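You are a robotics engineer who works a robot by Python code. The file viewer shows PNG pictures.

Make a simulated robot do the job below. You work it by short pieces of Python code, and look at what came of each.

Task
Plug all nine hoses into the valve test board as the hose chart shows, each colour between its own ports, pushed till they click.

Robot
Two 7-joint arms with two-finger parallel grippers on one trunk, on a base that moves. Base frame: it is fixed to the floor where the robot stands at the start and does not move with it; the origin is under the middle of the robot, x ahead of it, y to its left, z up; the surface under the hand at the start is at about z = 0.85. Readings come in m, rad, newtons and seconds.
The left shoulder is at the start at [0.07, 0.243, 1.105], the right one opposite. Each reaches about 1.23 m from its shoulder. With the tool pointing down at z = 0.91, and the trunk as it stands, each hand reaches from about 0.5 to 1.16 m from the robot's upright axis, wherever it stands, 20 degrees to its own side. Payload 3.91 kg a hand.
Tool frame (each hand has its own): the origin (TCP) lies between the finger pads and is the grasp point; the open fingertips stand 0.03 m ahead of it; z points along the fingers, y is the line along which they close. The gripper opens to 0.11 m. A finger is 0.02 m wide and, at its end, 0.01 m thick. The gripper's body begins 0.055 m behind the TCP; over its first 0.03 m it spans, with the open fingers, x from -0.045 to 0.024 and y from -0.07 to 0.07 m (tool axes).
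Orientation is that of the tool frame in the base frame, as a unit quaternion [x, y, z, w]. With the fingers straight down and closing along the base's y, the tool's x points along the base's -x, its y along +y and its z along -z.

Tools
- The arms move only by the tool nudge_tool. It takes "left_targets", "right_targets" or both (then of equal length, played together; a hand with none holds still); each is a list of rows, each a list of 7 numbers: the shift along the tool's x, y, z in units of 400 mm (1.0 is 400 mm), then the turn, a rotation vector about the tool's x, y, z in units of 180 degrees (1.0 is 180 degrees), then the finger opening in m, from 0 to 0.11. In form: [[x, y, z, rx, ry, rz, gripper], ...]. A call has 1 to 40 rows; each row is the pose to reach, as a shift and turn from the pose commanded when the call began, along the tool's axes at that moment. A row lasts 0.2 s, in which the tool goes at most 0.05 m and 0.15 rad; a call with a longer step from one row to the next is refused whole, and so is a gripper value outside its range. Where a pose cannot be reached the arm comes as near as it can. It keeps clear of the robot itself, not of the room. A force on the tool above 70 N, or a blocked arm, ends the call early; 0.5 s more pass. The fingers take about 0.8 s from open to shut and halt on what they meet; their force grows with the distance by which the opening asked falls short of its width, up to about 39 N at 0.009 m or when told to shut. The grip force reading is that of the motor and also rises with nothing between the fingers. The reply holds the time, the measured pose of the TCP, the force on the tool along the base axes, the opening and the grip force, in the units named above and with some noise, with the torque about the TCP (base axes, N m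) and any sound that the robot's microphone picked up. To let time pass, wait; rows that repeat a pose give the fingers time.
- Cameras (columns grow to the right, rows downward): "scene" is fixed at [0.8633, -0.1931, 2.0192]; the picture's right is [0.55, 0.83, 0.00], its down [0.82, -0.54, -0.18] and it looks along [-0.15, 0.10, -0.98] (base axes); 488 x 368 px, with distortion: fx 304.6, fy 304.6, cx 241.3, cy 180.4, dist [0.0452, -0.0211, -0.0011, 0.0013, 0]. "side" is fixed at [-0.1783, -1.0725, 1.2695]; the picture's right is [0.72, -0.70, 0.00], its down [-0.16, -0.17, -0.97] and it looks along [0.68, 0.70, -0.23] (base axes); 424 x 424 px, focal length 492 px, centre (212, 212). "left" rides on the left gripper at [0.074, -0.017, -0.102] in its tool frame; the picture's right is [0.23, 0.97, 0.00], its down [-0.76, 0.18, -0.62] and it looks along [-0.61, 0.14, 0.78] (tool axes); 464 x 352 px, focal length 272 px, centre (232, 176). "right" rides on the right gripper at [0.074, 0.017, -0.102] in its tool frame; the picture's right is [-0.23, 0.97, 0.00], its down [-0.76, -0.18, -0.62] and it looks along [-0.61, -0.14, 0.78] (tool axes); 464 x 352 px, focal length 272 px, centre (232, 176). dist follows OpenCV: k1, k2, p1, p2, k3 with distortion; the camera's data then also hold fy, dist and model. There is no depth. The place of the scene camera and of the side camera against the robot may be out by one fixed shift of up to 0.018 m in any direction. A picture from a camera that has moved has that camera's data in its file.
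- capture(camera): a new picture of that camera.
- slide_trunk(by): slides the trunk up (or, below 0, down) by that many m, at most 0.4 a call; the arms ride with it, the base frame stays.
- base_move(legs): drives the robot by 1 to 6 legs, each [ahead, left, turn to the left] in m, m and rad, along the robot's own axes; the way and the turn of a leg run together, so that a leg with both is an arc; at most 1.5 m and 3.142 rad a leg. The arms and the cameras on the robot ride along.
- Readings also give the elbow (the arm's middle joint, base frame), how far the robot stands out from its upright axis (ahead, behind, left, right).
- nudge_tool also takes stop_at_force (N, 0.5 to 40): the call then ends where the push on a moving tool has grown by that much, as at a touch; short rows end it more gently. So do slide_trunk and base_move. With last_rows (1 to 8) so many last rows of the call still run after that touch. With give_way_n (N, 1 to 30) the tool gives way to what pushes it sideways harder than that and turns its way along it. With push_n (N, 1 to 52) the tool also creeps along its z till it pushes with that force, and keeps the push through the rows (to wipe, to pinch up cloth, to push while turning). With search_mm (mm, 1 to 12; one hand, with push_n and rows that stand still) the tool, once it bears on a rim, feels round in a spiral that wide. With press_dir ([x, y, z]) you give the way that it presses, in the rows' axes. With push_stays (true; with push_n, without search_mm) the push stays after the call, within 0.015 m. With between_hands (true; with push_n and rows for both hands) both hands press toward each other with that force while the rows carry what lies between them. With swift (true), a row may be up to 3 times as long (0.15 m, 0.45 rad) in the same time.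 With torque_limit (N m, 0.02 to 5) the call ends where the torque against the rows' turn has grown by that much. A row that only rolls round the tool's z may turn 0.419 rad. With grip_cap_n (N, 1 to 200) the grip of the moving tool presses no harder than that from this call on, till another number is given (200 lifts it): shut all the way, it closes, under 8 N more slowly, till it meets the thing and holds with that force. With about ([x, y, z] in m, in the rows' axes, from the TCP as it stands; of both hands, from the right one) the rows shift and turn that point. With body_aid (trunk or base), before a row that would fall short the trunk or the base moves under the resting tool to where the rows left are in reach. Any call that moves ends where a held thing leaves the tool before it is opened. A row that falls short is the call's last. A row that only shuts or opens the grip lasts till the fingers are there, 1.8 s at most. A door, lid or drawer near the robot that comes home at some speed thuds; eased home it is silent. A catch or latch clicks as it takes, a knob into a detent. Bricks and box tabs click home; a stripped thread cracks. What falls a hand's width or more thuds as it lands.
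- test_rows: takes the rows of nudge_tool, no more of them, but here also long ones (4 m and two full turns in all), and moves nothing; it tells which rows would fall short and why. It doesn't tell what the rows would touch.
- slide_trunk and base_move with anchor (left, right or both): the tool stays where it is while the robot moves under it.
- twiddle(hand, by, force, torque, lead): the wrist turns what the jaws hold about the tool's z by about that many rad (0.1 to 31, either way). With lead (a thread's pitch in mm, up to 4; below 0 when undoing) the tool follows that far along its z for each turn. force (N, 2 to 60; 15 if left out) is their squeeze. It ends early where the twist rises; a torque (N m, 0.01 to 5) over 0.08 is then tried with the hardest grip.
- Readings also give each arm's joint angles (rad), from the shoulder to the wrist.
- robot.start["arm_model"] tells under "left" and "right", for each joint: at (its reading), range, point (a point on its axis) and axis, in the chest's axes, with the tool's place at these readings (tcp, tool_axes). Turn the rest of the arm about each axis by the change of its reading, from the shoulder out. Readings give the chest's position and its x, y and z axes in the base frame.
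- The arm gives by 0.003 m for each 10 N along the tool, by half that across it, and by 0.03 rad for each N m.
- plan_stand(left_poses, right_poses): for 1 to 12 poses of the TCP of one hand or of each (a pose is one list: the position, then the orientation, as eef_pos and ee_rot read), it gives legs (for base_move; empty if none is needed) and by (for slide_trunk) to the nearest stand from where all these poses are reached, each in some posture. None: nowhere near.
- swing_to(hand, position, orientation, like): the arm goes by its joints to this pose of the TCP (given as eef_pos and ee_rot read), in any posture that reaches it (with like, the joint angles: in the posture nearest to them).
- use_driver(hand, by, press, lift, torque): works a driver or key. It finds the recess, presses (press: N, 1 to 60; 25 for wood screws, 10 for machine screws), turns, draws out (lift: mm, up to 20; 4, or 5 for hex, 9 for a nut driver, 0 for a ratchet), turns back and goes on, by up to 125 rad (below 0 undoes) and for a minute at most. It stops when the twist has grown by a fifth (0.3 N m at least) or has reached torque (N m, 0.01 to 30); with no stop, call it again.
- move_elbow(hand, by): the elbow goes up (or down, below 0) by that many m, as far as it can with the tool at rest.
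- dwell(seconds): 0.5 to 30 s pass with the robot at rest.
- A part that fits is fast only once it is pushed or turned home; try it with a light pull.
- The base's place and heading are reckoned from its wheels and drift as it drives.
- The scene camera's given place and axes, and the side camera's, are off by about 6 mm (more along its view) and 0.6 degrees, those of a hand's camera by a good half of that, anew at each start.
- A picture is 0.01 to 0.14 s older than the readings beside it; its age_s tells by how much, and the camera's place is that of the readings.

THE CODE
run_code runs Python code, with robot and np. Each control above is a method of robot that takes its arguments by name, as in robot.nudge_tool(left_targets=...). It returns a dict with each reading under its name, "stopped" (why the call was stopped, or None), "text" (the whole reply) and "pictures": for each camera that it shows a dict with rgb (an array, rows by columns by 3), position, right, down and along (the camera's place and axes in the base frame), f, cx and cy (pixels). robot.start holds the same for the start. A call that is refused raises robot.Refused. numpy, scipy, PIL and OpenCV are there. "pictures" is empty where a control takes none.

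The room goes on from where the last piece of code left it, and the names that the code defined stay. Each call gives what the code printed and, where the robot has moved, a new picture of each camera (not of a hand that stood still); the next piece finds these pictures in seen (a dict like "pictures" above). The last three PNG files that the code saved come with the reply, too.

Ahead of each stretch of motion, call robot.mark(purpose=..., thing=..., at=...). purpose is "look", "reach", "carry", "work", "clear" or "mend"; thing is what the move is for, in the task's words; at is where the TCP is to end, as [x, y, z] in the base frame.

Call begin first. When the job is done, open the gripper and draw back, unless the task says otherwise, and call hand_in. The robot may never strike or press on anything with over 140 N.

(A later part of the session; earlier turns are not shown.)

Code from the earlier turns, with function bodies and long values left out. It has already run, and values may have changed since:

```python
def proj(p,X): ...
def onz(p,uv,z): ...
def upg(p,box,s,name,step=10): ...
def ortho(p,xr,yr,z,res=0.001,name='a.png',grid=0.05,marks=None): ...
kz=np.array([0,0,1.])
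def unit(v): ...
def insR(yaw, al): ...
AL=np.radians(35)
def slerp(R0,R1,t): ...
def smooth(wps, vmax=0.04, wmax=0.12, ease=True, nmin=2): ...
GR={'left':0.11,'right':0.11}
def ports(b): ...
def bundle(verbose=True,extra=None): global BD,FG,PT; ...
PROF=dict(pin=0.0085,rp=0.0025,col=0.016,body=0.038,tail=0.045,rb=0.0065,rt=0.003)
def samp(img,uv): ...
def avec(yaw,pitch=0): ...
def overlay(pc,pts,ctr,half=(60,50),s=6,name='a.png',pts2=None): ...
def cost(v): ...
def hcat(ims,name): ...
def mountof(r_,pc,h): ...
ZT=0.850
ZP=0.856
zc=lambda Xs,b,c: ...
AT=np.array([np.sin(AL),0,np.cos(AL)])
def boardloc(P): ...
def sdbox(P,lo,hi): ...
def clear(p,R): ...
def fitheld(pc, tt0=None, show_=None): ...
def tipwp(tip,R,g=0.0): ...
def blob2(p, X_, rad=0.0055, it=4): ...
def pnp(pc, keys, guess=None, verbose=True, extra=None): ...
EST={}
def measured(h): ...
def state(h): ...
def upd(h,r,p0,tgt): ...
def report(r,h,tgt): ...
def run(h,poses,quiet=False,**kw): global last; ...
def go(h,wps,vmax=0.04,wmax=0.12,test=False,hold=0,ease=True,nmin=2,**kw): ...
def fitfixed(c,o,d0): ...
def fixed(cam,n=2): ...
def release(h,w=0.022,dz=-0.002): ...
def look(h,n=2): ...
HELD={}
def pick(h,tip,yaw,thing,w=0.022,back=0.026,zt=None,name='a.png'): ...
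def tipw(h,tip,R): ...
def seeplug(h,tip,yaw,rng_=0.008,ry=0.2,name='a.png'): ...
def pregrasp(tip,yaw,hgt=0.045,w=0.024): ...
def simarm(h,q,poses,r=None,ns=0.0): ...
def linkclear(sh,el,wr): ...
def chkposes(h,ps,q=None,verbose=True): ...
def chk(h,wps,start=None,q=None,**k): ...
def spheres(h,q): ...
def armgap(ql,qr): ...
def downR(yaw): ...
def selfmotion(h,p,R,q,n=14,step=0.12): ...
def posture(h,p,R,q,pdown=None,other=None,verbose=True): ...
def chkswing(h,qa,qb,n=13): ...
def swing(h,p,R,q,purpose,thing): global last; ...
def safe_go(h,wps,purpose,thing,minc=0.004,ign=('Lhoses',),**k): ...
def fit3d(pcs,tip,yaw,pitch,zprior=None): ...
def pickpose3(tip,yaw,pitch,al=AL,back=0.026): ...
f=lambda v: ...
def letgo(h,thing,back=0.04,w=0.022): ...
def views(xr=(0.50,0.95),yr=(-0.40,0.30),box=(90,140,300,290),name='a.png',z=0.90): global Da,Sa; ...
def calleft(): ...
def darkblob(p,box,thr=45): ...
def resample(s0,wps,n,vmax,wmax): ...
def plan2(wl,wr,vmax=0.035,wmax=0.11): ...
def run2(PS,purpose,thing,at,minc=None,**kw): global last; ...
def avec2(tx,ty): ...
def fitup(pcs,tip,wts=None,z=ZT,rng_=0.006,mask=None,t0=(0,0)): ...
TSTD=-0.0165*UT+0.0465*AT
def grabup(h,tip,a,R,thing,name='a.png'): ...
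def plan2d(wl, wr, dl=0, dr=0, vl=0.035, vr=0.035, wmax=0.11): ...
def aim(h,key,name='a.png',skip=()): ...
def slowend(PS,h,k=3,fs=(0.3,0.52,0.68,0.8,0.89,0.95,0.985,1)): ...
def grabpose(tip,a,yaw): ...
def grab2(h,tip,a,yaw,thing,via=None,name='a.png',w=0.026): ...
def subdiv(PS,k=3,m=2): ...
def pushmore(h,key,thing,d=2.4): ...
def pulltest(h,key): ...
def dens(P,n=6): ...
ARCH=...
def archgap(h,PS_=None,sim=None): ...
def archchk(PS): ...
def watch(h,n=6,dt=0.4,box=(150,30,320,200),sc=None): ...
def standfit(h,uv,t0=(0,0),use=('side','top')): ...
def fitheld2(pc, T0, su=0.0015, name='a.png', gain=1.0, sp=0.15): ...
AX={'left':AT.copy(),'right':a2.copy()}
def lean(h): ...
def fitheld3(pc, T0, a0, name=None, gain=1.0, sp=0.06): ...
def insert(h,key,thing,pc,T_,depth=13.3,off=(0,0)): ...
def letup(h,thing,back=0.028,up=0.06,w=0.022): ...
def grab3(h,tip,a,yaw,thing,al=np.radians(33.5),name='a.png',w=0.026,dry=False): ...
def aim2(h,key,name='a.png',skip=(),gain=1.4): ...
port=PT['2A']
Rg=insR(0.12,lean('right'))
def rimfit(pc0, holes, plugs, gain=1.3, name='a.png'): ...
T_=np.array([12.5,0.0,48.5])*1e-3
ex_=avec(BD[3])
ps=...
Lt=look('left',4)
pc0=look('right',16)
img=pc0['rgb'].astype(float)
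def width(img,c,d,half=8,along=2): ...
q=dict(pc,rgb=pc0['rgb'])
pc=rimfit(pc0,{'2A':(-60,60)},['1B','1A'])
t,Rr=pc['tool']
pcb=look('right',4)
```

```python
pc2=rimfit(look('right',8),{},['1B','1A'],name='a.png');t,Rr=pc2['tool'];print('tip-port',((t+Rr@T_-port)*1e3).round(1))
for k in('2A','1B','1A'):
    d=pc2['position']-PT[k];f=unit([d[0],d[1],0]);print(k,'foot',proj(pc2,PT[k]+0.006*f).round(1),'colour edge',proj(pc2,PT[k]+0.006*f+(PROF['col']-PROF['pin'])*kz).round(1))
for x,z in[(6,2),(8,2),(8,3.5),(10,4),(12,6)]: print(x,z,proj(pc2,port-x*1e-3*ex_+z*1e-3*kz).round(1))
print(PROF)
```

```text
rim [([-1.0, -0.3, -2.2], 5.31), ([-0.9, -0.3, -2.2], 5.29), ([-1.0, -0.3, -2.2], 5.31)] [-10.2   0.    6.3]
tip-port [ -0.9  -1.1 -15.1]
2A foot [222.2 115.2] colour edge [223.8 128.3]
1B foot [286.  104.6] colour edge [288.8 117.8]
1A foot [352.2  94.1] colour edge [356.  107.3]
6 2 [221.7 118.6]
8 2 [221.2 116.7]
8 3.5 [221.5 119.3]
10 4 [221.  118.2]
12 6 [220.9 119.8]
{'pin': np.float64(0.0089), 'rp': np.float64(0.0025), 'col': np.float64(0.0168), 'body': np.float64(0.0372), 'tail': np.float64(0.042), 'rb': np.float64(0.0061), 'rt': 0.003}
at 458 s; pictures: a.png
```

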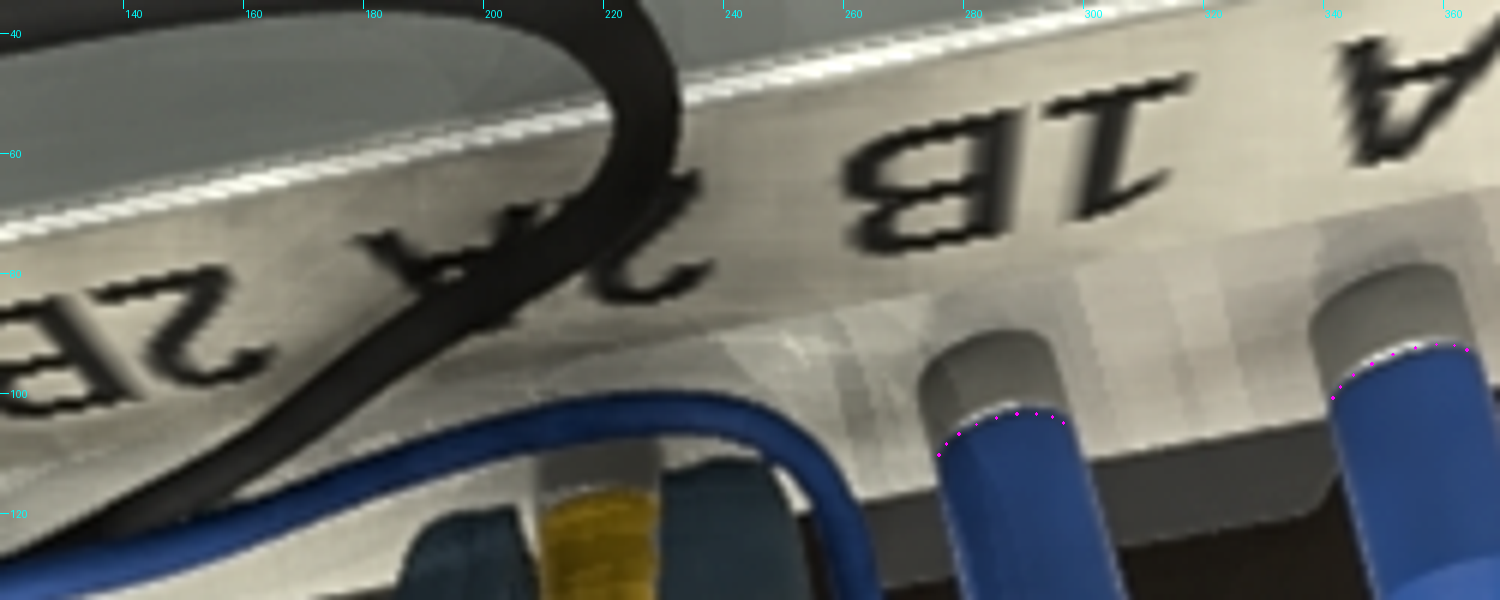

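```python
ok=pushmore('right','2A','yellow hose',d=2.6)
pcb=look('right',4);upg(dict(pcb,rgb=np.clip(pcb['rgb'].astype(float)*1.5,0,255).astype(np.uint8)),(130,60,380,190),6,'b.png',10)
```

```text
t=459.3 right F=[ 0.6 -3.1 17.5] w=0.0114 gf=40 err=[-0.1 -1.1  3.3] mm 0.4 deg q=[ 1.06  0.7  -1.78  2.09  0.31 -1.27  1.56] elb=[ 0.6  -0.57  1.23] ['heard: snap']
t=460.2 right F=[ 1.6 -1.5 -5.6] w=0.0114 gf=39 err=[ 0.4 -0.9 -4. ] mm 0.3 deg q=[ 1.06  0.7  -1.77  2.09  0.33 -1.28  1.56] elb=[ 0.6  -0.57  1.24] 
holds
at 460 s; pictures: scene, side, b.png
```

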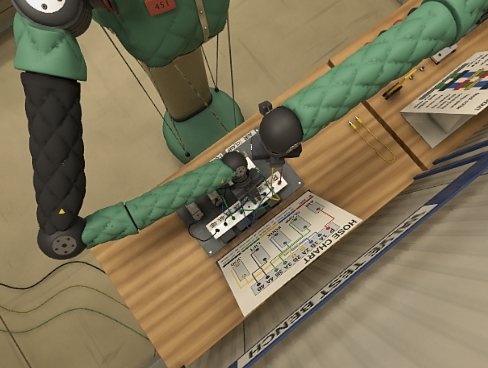

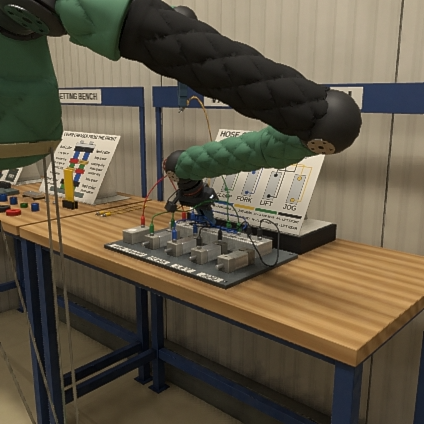

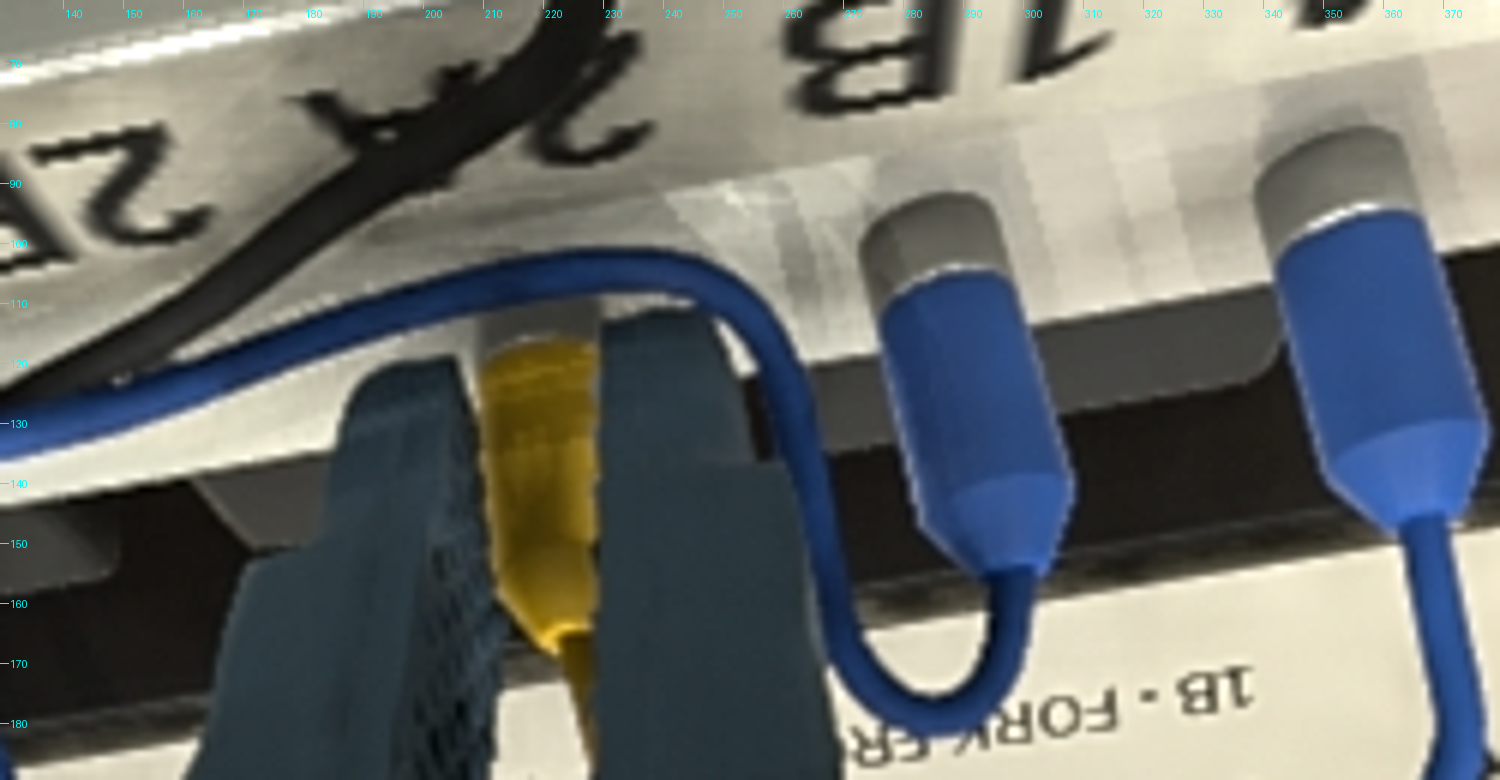

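```python
r=letup('right','yellow hose',back=0.03,up=0.06,w=0.019);views(box=(150,150,300,280));upg(look('right'),(0,0,464,240),3,'b.png',0)
```

```text
t=462.2 right F=[-0.1 -0.1 -0.1] w=0.0192 gf=0 err=[ 0.2 -0.  -0.6] mm 0.3 deg q=[ 1.1   0.73 -1.74  2.22  0.36 -1.38  1.56] elb=[ 0.6  -0.58  1.25]
at 462 s; pictures: scene, right, side, a.png, b.png
```

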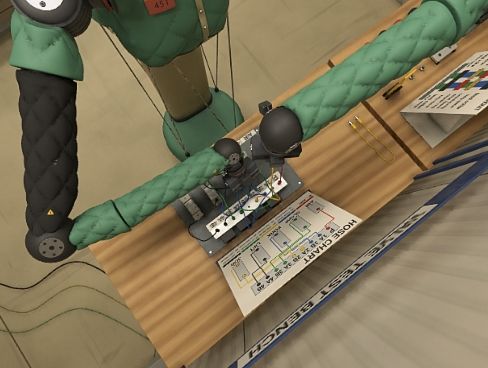

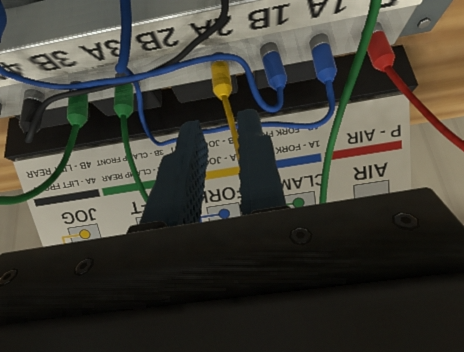

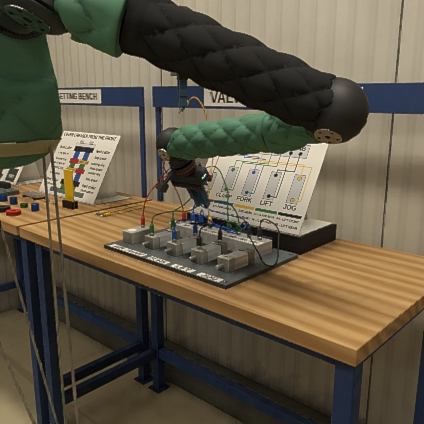

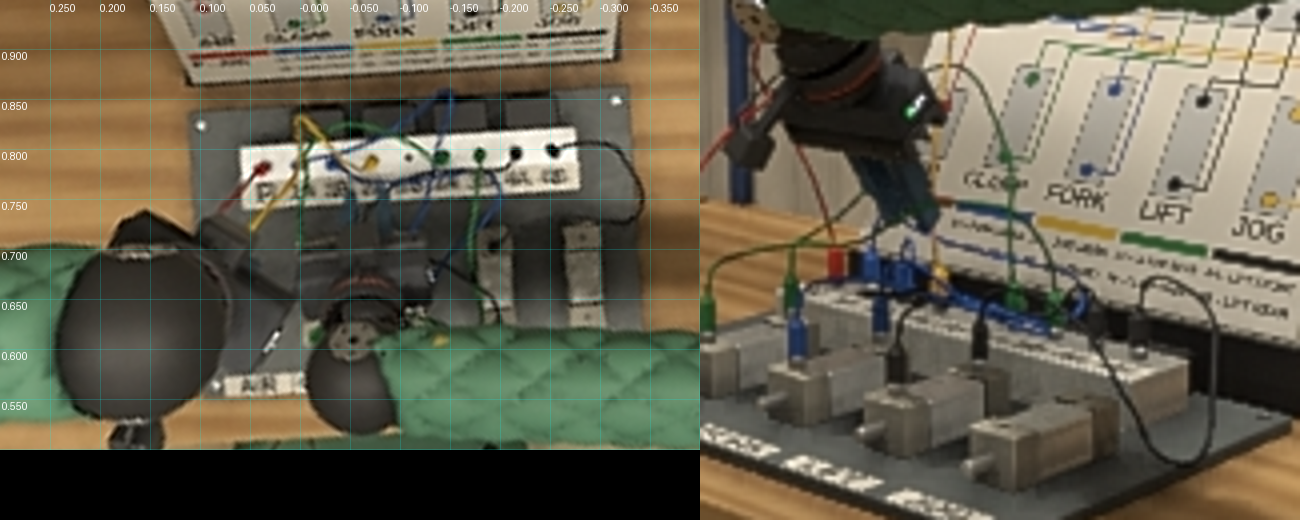

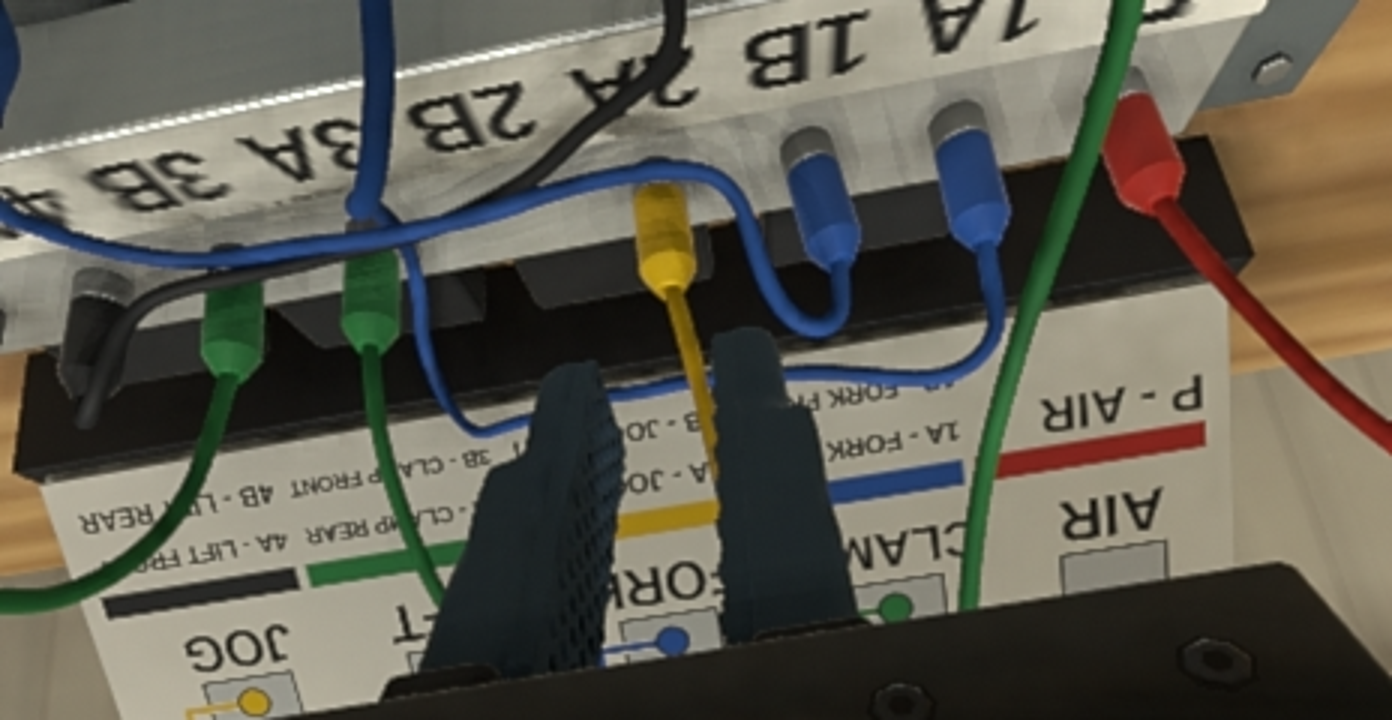

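```python
tr,Rr=state('right');tl,Rl0=state('left');port=PT['JR']
Rs=insR(0.3,np.radians(28))
wr=[(np.array([0.725,-0.10,1.06]),Rr,0.02),(np.array([0.73,-0.28,1.075]),slerp(Rr,Rs,0.6),0.024),(np.array([0.72,-0.47,1.06]),Rs,0.028)]
for yw in(-0.3,-0.5):
    Rl=insR(yw,AL)
    wl=[(np.array([0.70,-0.13,1.20]),slerp(Rl0,Rl,0.4),0.0),(np.array([0.685,-0.245,1.10]),slerp(Rl0,Rl,0.85),0.0),tipw('left',port+[-0.002,0,0.06],Rl),tipw('left',port+[0,0,0.014],Rl)]
    PS,o=plan2d(wl,wr,dl=7,vl=0.024,vr=0.035);print({a:round(float(b),3) for a,b in o.items() if b<0.06});archchk(PS)
    print({k:round(float(v),3) for k,v in clear(*tipw('left',port-0.009*kz,Rl)[:2]).items() if v<0.05})
```

```text
left clear {} jmargin 0.33 j2 ikerr 0.0001 end [ 1.4  -0.07 -2.11  1.84  0.61 -1.3   1.96] elb [0.75 0.17 1.35] min elb z 1.35
right clear {} jmargin 0.13 j4 ikerr 0.0000 end [ 1.28  1.53 -1.78  2.23  0.93 -0.76  0.63] elb [ 0.27 -0.78  1.43] min elb z 1.26
rows 27 gap 0.074 at 1, end 0.112
{}
left arches {'red': (0.089, 25), 'green': (0.122, 25)}
right arches {'red': (0.059, 0), 'green': (0.04, 0)}
{'plugLR': 0.046, 'plugLF': 0.04}
left clear {} jmargin 0.34 j4 ikerr 0.0001 end [ 1.38 -0.01 -2.09  1.87  0.54 -1.2   1.77] elb [0.75 0.2  1.33] min elb z 1.33
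right clear {} jmargin 0.13 j4 ikerr 0.0000 end [ 1.28  1.53 -1.78  2.23  0.93 -0.76  0.63] elb [ 0.27 -0.78  1.43] min elb z 1.26
rows 27 gap 0.074 at 1, end 0.128
{'plugLR': 0.055}
left arches {'red': (0.071, 25), 'green': (0.11, 25)}
right arches {'red': (0.059, 0), 'green': (0.04, 0)}
{'plugLR': 0.034, 'plugLF': 0.038}
at 462 s; pictures: none, as the robot has not moved
```

```python
Rl=insR(-0.25,AL)
wl=[(np.array([0.70,-0.13,1.20]),slerp(Rl0,Rl,0.4),0.0),(np.array([0.685,-0.245,1.10]),slerp(Rl0,Rl,0.85),0.0),tipw('left',port+[-0.002,0,0.06],Rl),tipw('left',port+[0,0,0.014],Rl)]
PS,o=plan2d(wl,wr,dl=6,vl=0.024,vr=0.035)
if o['gap']>0.05:
    r=run2(PS,'carry','yellow hose',wl[-1][0])
    if r is not None and not r['stopped']:
        pc=aim2('left','JR');views(name='b.png')
        T_,aa,sc=fitheld3(pc,HELD['left'],AT,'c.png',gain=1.5,sp=0.03);print(T_*1e3,HELD['left']*1e3,np.degrees(np.arctan2(aa[0],aa[2])),sc)
```

```text
left clear {} jmargin 0.31 j2 ikerr 0.0001 end [ 1.41 -0.09 -2.11  1.83  0.63 -1.32  2.01] elb [0.75 0.16 1.35] min elb z 1.35
right clear {} jmargin 0.13 j4 ikerr 0.0000 end [ 1.28  1.53 -1.78  2.23  0.93 -0.76  0.63] elb [ 0.27 -0.78  1.43] min elb z 1.26
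rows 26 gap 0.074 at 1, end 0.107
t=468.4 left F=[0.7 0.6 0.9] w=0.0113 gf=39 err=[0.4 0.3 0. ] mm 0.1 deg q=[ 1.4  -0.07 -2.11  1.84  0.61 -1.32  2.  ] elb=[0.75 0.17 1.34] 
t=468.4 right F=[ 0.3  0.2 -0.2] w=0.0275 gf=0 err=[-3.6 -1.8  0.5] mm 0.5 deg q=[ 1.27  1.54 -1.77  2.24  0.92 -0.77  0.65] elb=[ 0.27 -0.79  1.43] 
res {'2B': 0.02, 'JR': 0.02} shift [ 0.   1.8 -1. ] tip-port [ 0.2  1.7 13.1]
[ 1.08021763e+01 -4.25736321e-02  4.55476973e+01] [ 9.42157192  0.1        46.58088828] 38.80092209335026 5.3159733626496095
at 468 s; pictures: scene, right, left, side, a.png, b.png, c.png
```

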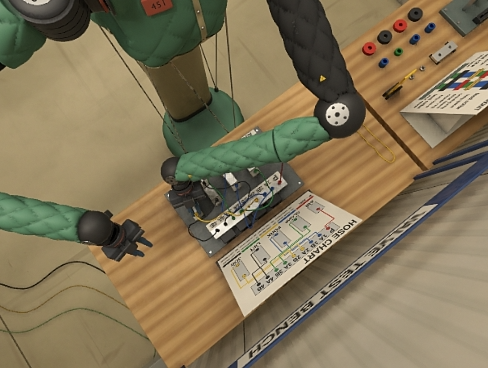

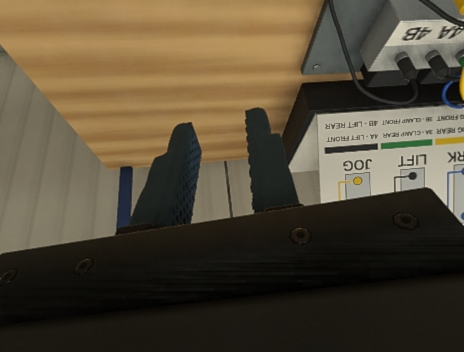

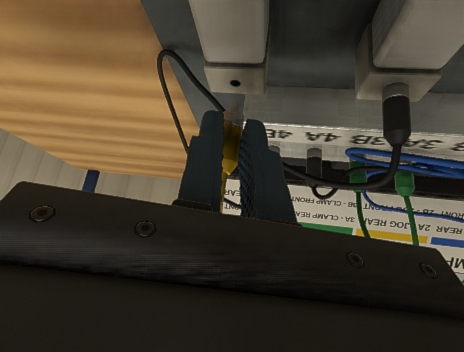

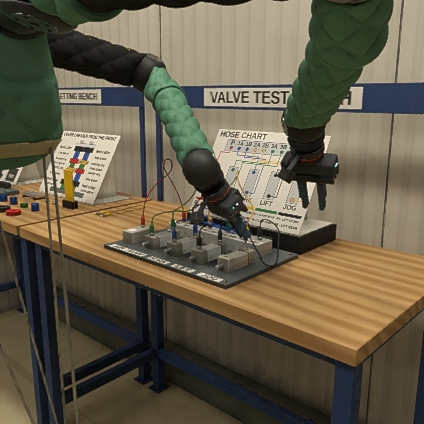

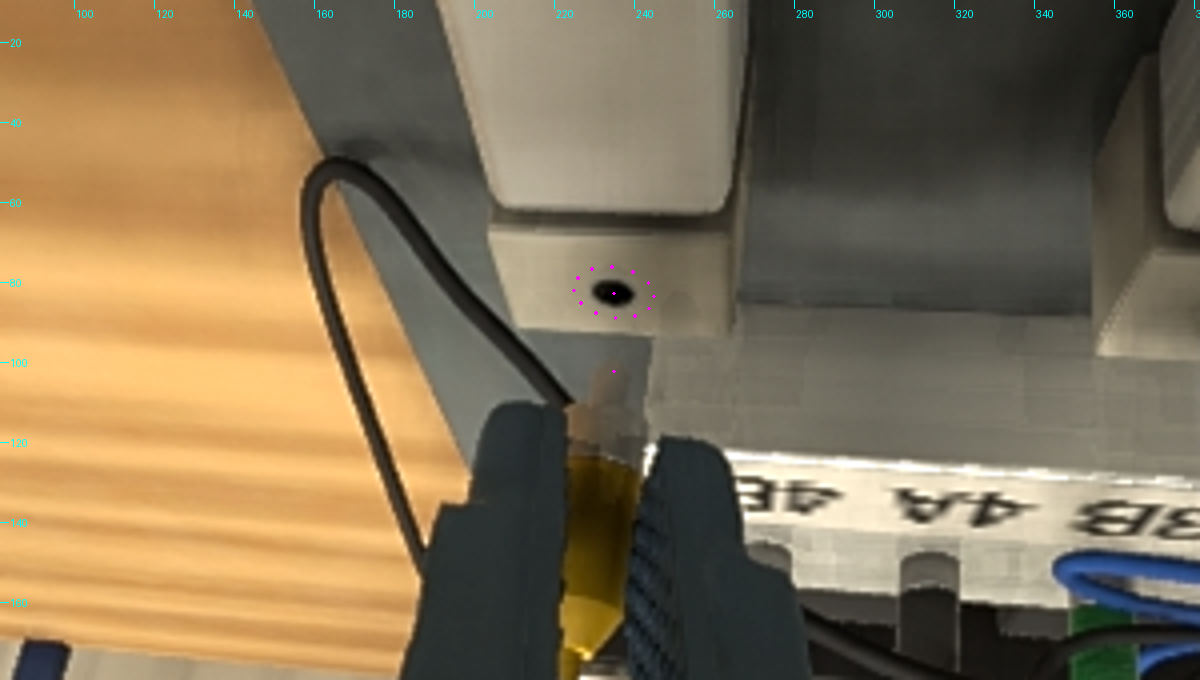

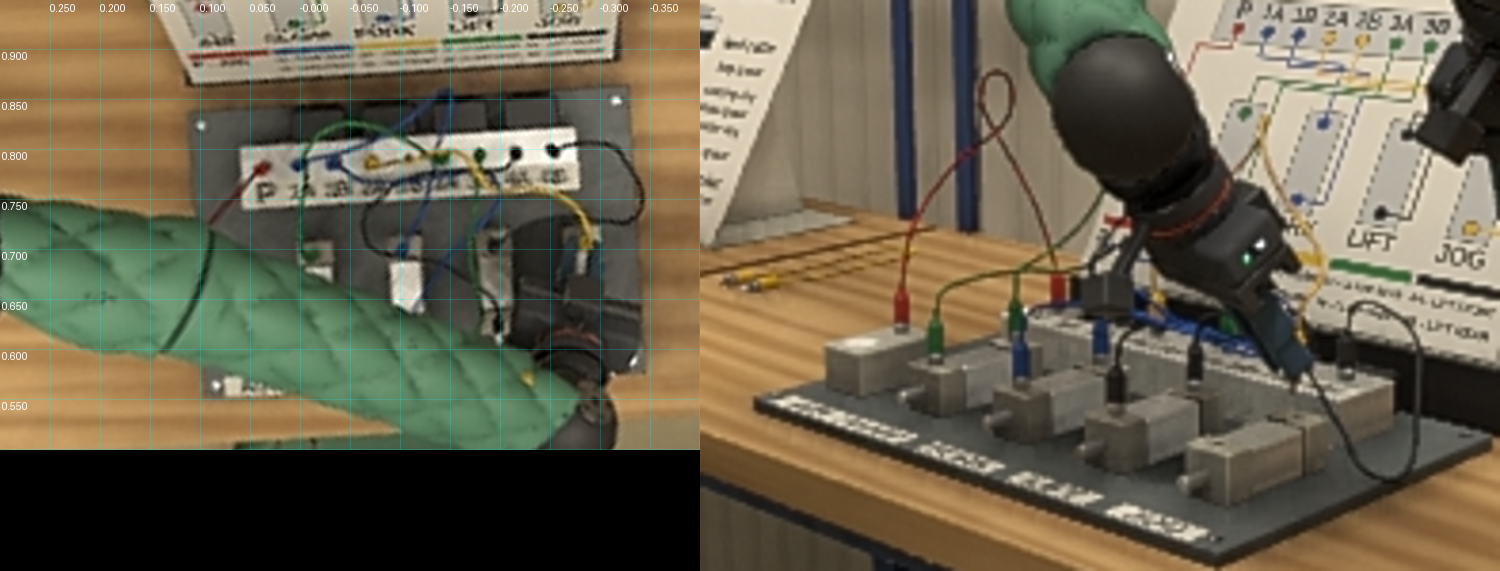

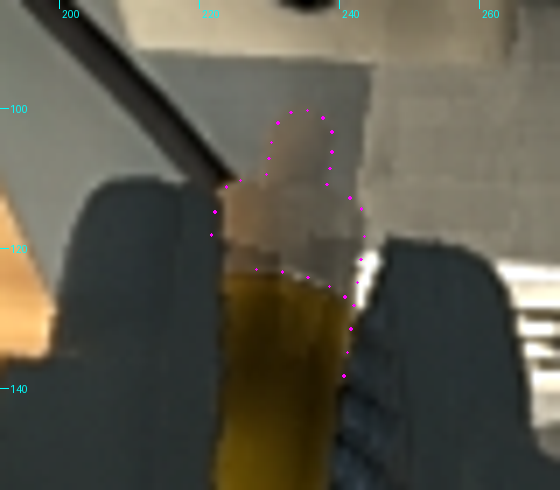

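```python
T_=np.array([9.9,0.0,46.4])*1e-3;AX['left']=np.array([np.sin(np.radians(36)),0,np.cos(np.radians(36))])
ok=insert('left','JR','yellow hose',pc,T_,depth=13.8)
if ok: letgo('left','yellow hose');AX['left']=AT.copy();views()
```

```text
t=471.7 left F=[ 1.2 -0.2  8.3] w=0.0114 gf=39 err=[-0.  -1.4  4.3] mm 0.6 deg q=[ 1.37 -0.08 -2.13  1.8   0.56 -1.32  2.02] elb=[0.74 0.17 1.33] ['heard: snap']
t=472.5 left F=[ 3.1 -2.7 -3.7] w=0.0114 gf=39 err=[ 0.3 -1.4 -0. ] mm 0.2 deg q=[ 1.37 -0.08 -2.13  1.81  0.57 -1.32  2.02] elb=[0.74 0.16 1.33] 
holds
t=474.2 left F=[-0.7 -0.1 -0.1] w=0.0221 gf=0 err=[-1.6 -2.2  2.3] mm 0.2 deg q=[ 1.4  -0.08 -2.11  1.89  0.59 -1.38  2.04] elb=[0.75 0.17 1.35]
at 474 s; pictures: scene, left, side, a.png
```

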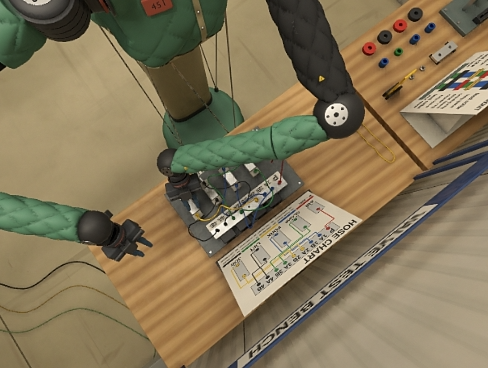

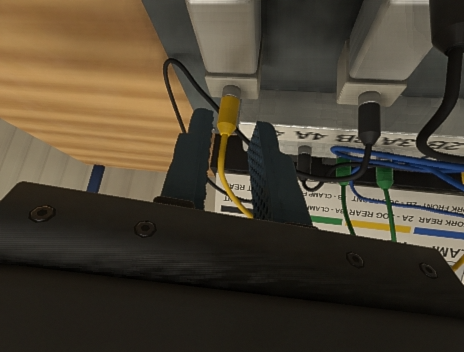

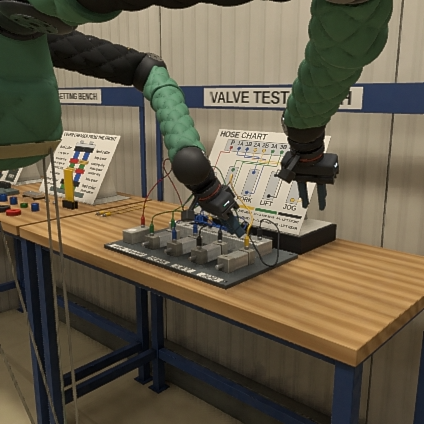

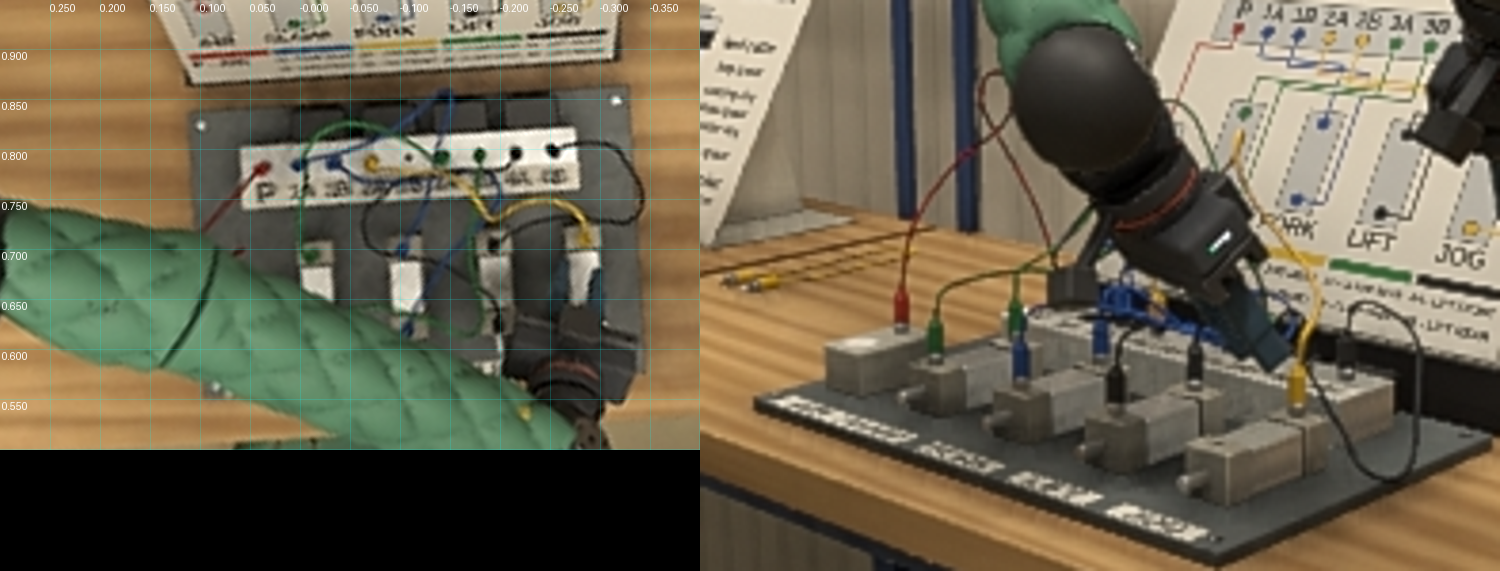

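```python
ARCH['yellow']=dens([(0.79,-0.072,0.935),(0.79,-0.085,0.99),(0.785,-0.14,1.06),(0.745,-0.19,1.08),(0.755,-0.24,1.03),(0.735,-0.275,0.98),(0.712,-0.283,0.935)])
ARCH['green2']=dens([(0.796,-0.18,0.935),(0.77,-0.175,0.98),(0.70,-0.175,0.995),(0.63,-0.18,0.985),(0.645,-0.09,0.975),(0.635,-0.03,0.965),(0.617,-0.018,0.935)])
tl,Rl0=state('left');ty=np.array([0.726,0.454,ZP]);yy=np.radians(186);pg=pregrasp(ty,yy);Rv=downR(np.radians(175))
wl=[(tl+[-0.04,0.008,0.075],Rl0,0.024),(np.array([0.585,-0.12,1.06]),slerp(Rl0,Rv,0.7),0.024),(np.array([0.575,0.07,1.04]),Rv,0.024),(np.array([0.65,0.27,1.02]),slerp(Rv,pg[0][1],0.3),0.024)]+pg
S=(tl,Rl0,GR['left']);ps=smooth([S]+wl,0.04);o=chkposes('left',[S]+ps);ag=archgap('left',ps,chkposes.sim);print(ag,len(ps))
if min(v[0] for v in ag.values())>0.008:
    r=safe_go('left',wl,'reach','yellow hose',vmax=0.04)
    if r is not None:
        ty1,yy1=seeplug('left',ty,yy,name='b.png');views()
```

```text
left clear {} jmargin 0.10 j4 ikerr 0.0000 end [ 1.41  0.85 -2.2   1.35  2.13 -1.67  0.43] elb [0.59 0.62 1.38] min elb z 1.36
{'red': (0.071, 10), 'green': (0.136, 8), 'yellow': (0.04, 0), 'green2': (0.031, 0)} 26
left clear {} jmargin 0.10 j4 ikerr 0.0000 end [ 1.41  0.85 -2.2   1.35  2.13 -1.67  0.43] elb [0.59 0.62 1.38] min elb z 1.36
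test 26 every row is in reach
t=479.8 left F=[-0.3  0.5  0.4] w=0.0242 gf=0 err=[-1.5 -1.2  0.7] mm 0.4 deg q=[ 1.39  0.86 -2.16  1.36  2.11 -1.68  0.45] elb=[0.59 0.63 1.37] 
plug [0.7272 0.4539 0.856 ] 187.0 8.0
at 480 s; pictures: scene, left, side, b.png, a.png
```

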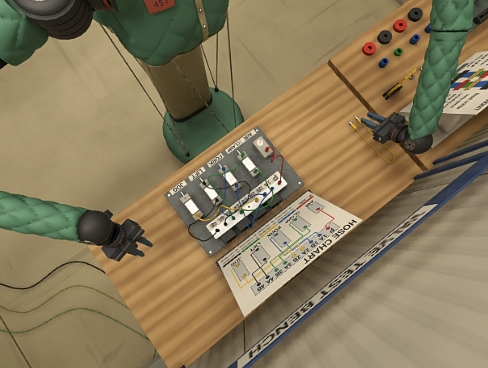

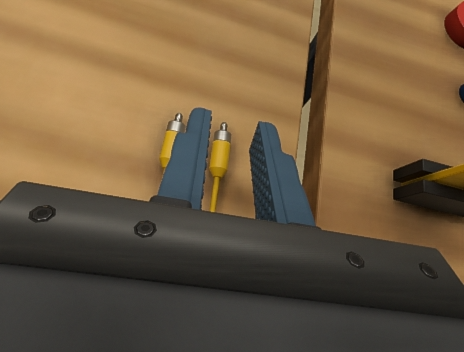

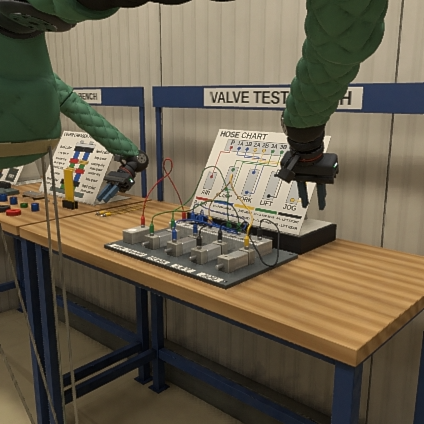

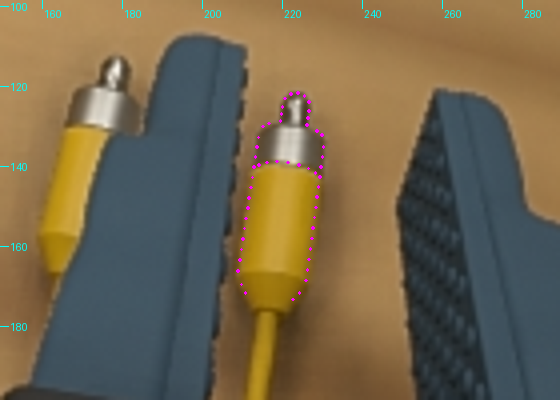

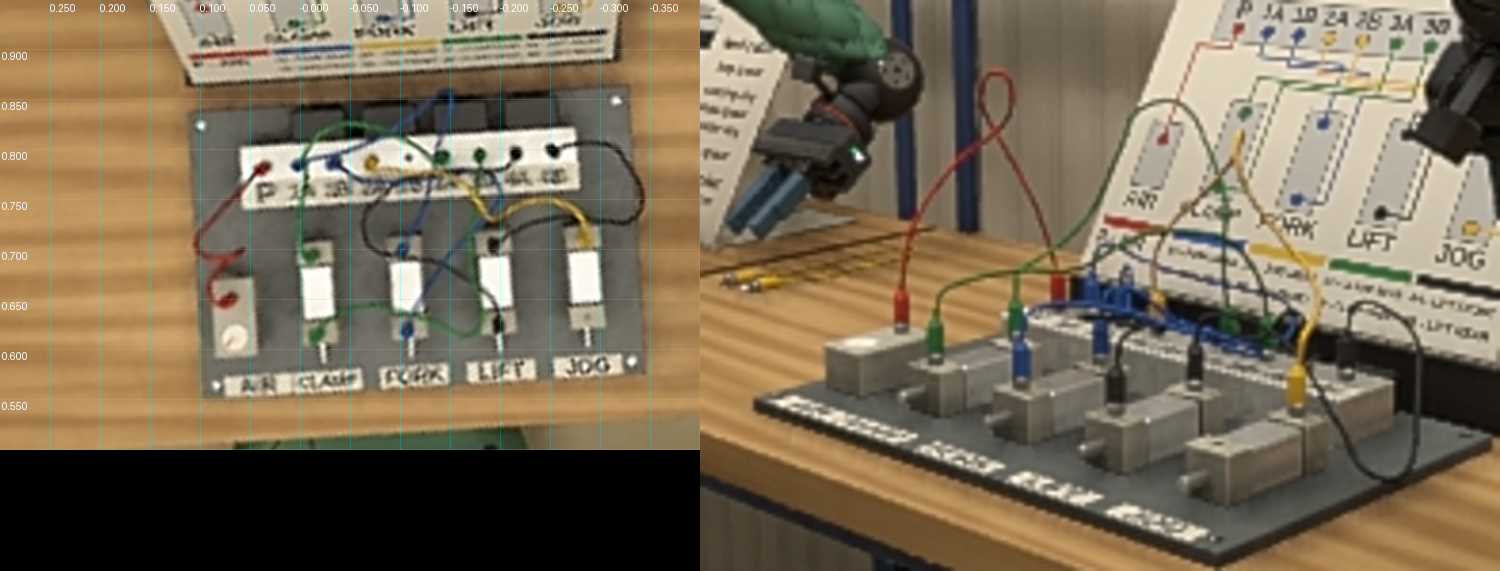

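```python
ok=pick('left',ty1,yy1,'yellow hose');print(ok)
Sa=fixed('scene',8);Da=fixed('side',8)
ortho(Sa,(0.68,0.88),(-0.30,0.05),0.95,0.0003,'b.png');upg(Da,(180,155,270,245),10,'c.png',10)
```

```text
t=483.5 left F=[ 0.1 -0.2  1. ] w=0.0222 gf=0 err=[ 0.3 -0.9  5. ] mm 0.4 deg q=[ 1.34  0.83 -2.17  1.31  2.12 -1.62  0.43] elb=[0.59 0.62 1.34] ["stopped in row 16 (left hand): the force on the tool changed by as much as was asked; the commanded pose now lies on the row's line, as far along as the tool got"]
  touch at 0.2 mm
t=485.0 left F=[-0.2  0.   0.4] w=0.0111 gf=39 err=[-2.1  0.5 -0.5] mm 0.3 deg q=[ 1.34  0.83 -2.17  1.31  2.12 -1.62  0.43] elb=[0.59 0.62 1.34] 
  held [10.1 -0.  47.6] s=44.8 [ 0.574 -0.002  0.819] 8.2
True
at 485 s; pictures: scene, left, side, a.png, b.png, c.png
```

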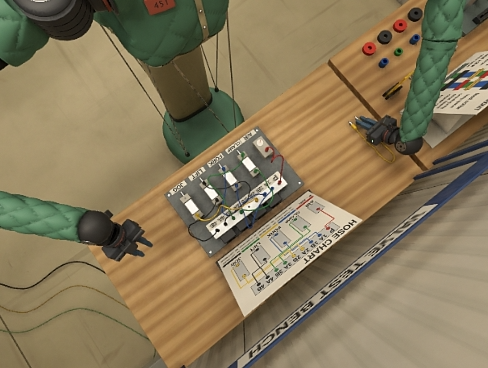

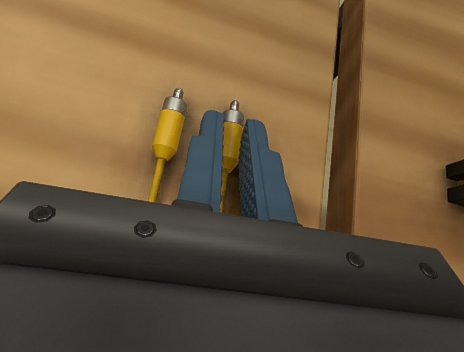

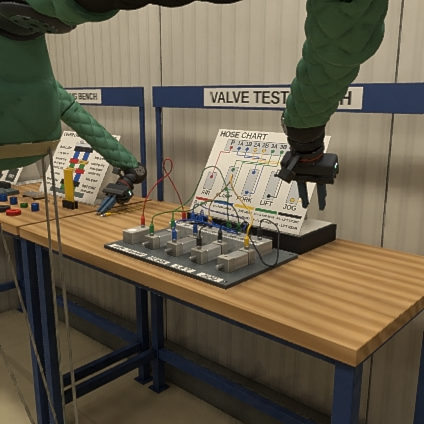

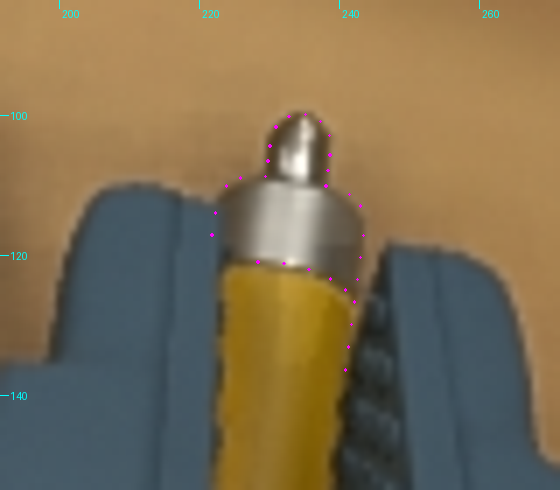

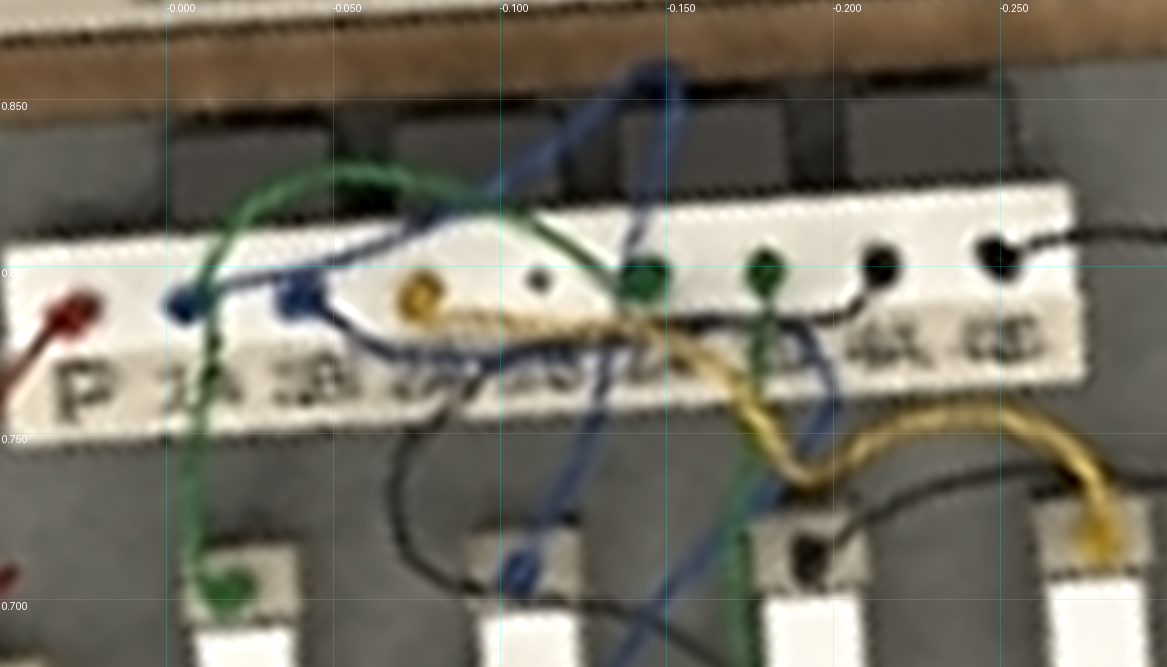

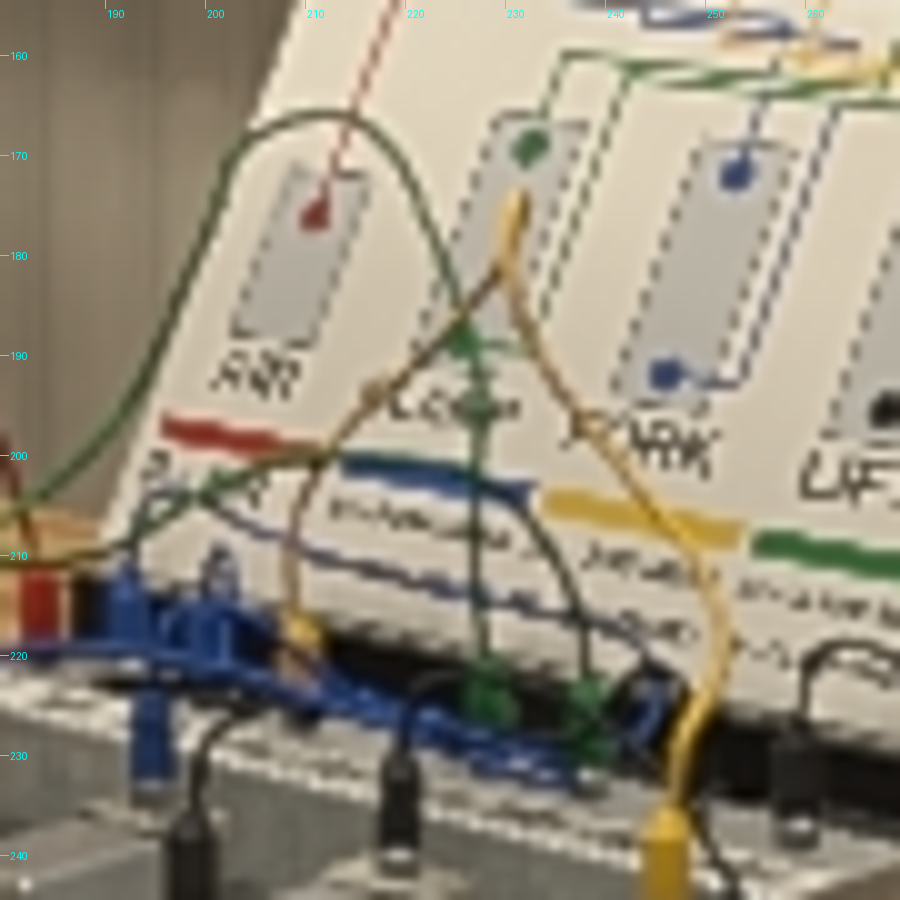

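```python
tl,Rl0=state('left');tr,Rr=state('right')
Rh=downR(np.radians(130));ph=np.array([0.638,0.335,1.244]);yg=0.45;Rg=insR(yg,AL);pg_=np.array([0.68,0.29,ZT])-Rg@TSTD
wl=[(tl+0.03*kz,Rl0,0.0),(np.array([0.72,0.41,1.04]),slerp(Rl0,Rh,0.6),0.0),(ph+[0.008,0.005,-0.06],Rh,0.0),(ph+[0.0,0,-0.025],Rh,0.0),(ph,Rh,0.0)]
Rv=insR(0.0,np.radians(12))
wr=[(np.array([0.62,-0.36,1.05]),slerp(Rr,Rv,0.8),0.028),(np.array([0.565,-0.17,1.035]),Rv,0.028),(np.array([0.555,0.0,1.02]),slerp(Rv,Rg,0.35),0.03),(np.array([0.56,0.13,0.99]),slerp(Rv,Rg,0.8),0.03),(pg_-0.08*avec(yg)+0.05*kz,Rg,0.03)]
PS,o=plan2d(wl,wr,dr=2,vl=0.025,vr=0.036);print({a:round(float(b),3) for a,b in o.items() if b<0.06})
slowend(PS,'left',k=2,fs=(0.25,0.43,0.57,0.68,0.77,0.85,0.91,0.96,1));archchk(PS)
```

```text
left clear {'bench': 0.021, 'tipbench': 0.001, 'Lnext': 0.027} jmargin 0.06 j4 ikerr 0.0002 end [ 1.92  1.35 -1.98  2.45  1.56 -1.47  0.22] elb [0.37 0.76 1.49] min elb z 1.35
right clear {} jmargin 0.00 j4 ikerr 0.0164 end [ 1.15  0.04 -1.99  2.    0.39 -1.47  1.74] elb [ 0.71 -0.23  1.22] min elb z 1.22
rows 25 gap 0.151 at 24, end 0.151
{'bench': 0.021, 'tipbench': 0.001, 'Lnext': 0.027}
left arches {'red': (0.269, 12), 'green': (0.36, 9), 'yellow': (0.434, 8), 'green2': (0.386, 12)}
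right arches {'red': (0.071, 19), 'green': (0.132, 17), 'yellow': (0.067, 23), 'green2': (0.051, 10)}
at 485 s; pictures: none, as the robot has not moved
```

```python
Rv=insR(0.0,np.radians(-2))
wr=[(np.array([0.63,-0.36,1.045]),slerp(Rr,Rv,0.8),0.028),(np.array([0.582,-0.19,1.03]),Rv,0.028),(np.array([0.568,0.0,1.02]),slerp(Rv,Rg,0.3),0.03),(np.array([0.56,0.13,0.99]),slerp(Rv,Rg,0.8),0.03),(pg_-0.08*avec(yg)+0.05*kz,Rg,0.03)]
PS,o=plan2d(wl,wr,dr=2,vl=0.025,vr=0.036);print({a:round(float(b),3) for a,b in o.items() if b<0.06})
slowend(PS,'left',k=2,fs=(0.25,0.43,0.57,0.68,0.77,0.85,0.91,0.96,1));archchk(PS)
if max(s[1] for s in chkposes.sim)<0.001 and o['gap']>0.05:
    r=run2(PS,'carry','yellow hose',ph)
    fr=watch('right',n=5,dt=0.3,box=(140,10,340,190))
```

```text
left clear {'bench': 0.021, 'tipbench': 0.001, 'Lnext': 0.027} jmargin 0.06 j4 ikerr 0.0002 end [ 1.92  1.35 -1.98  2.45  1.56 -1.47  0.22] elb [0.37 0.76 1.49] min elb z 1.35
right clear {} jmargin 0.07 j4 ikerr 0.0002 end [ 1.12  0.05 -1.96  2.    0.37 -1.48  1.71] elb [ 0.7  -0.24  1.2 ] min elb z 1.20
rows 25 gap 0.151 at 24, end 0.151
{'bench': 0.021, 'tipbench': 0.001, 'Lnext': 0.027}
left arches {'red': (0.269, 12), 'green': (0.36, 9), 'yellow': (0.434, 8), 'green2': (0.386, 12)}
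right arches {'red': (0.07, 19), 'green': (0.125, 16), 'yellow': (0.06, 23), 'green2': (0.041, 10)}
t=491.6 left F=[-0.1 -0.6 -0.4] w=0.0110 gf=39 err=[-1.7 -0.5 -1. ] mm 0.3 deg q=[ 1.91  1.34 -1.97  2.47  1.55 -1.46  0.24] elb=[0.37 0.76 1.49] 
t=491.6 right F=[ 0.2 -0.6 -1.3] w=0.0297 gf=0 err=[-0.9 -1.3  3.4] mm 0.3 deg q=[ 1.12  0.06 -1.96  2.02  0.36 -1.49  1.71] elb=[ 0.7  -0.24  1.2 ]
at 493 s; pictures: scene, right, left, side, a.png
```

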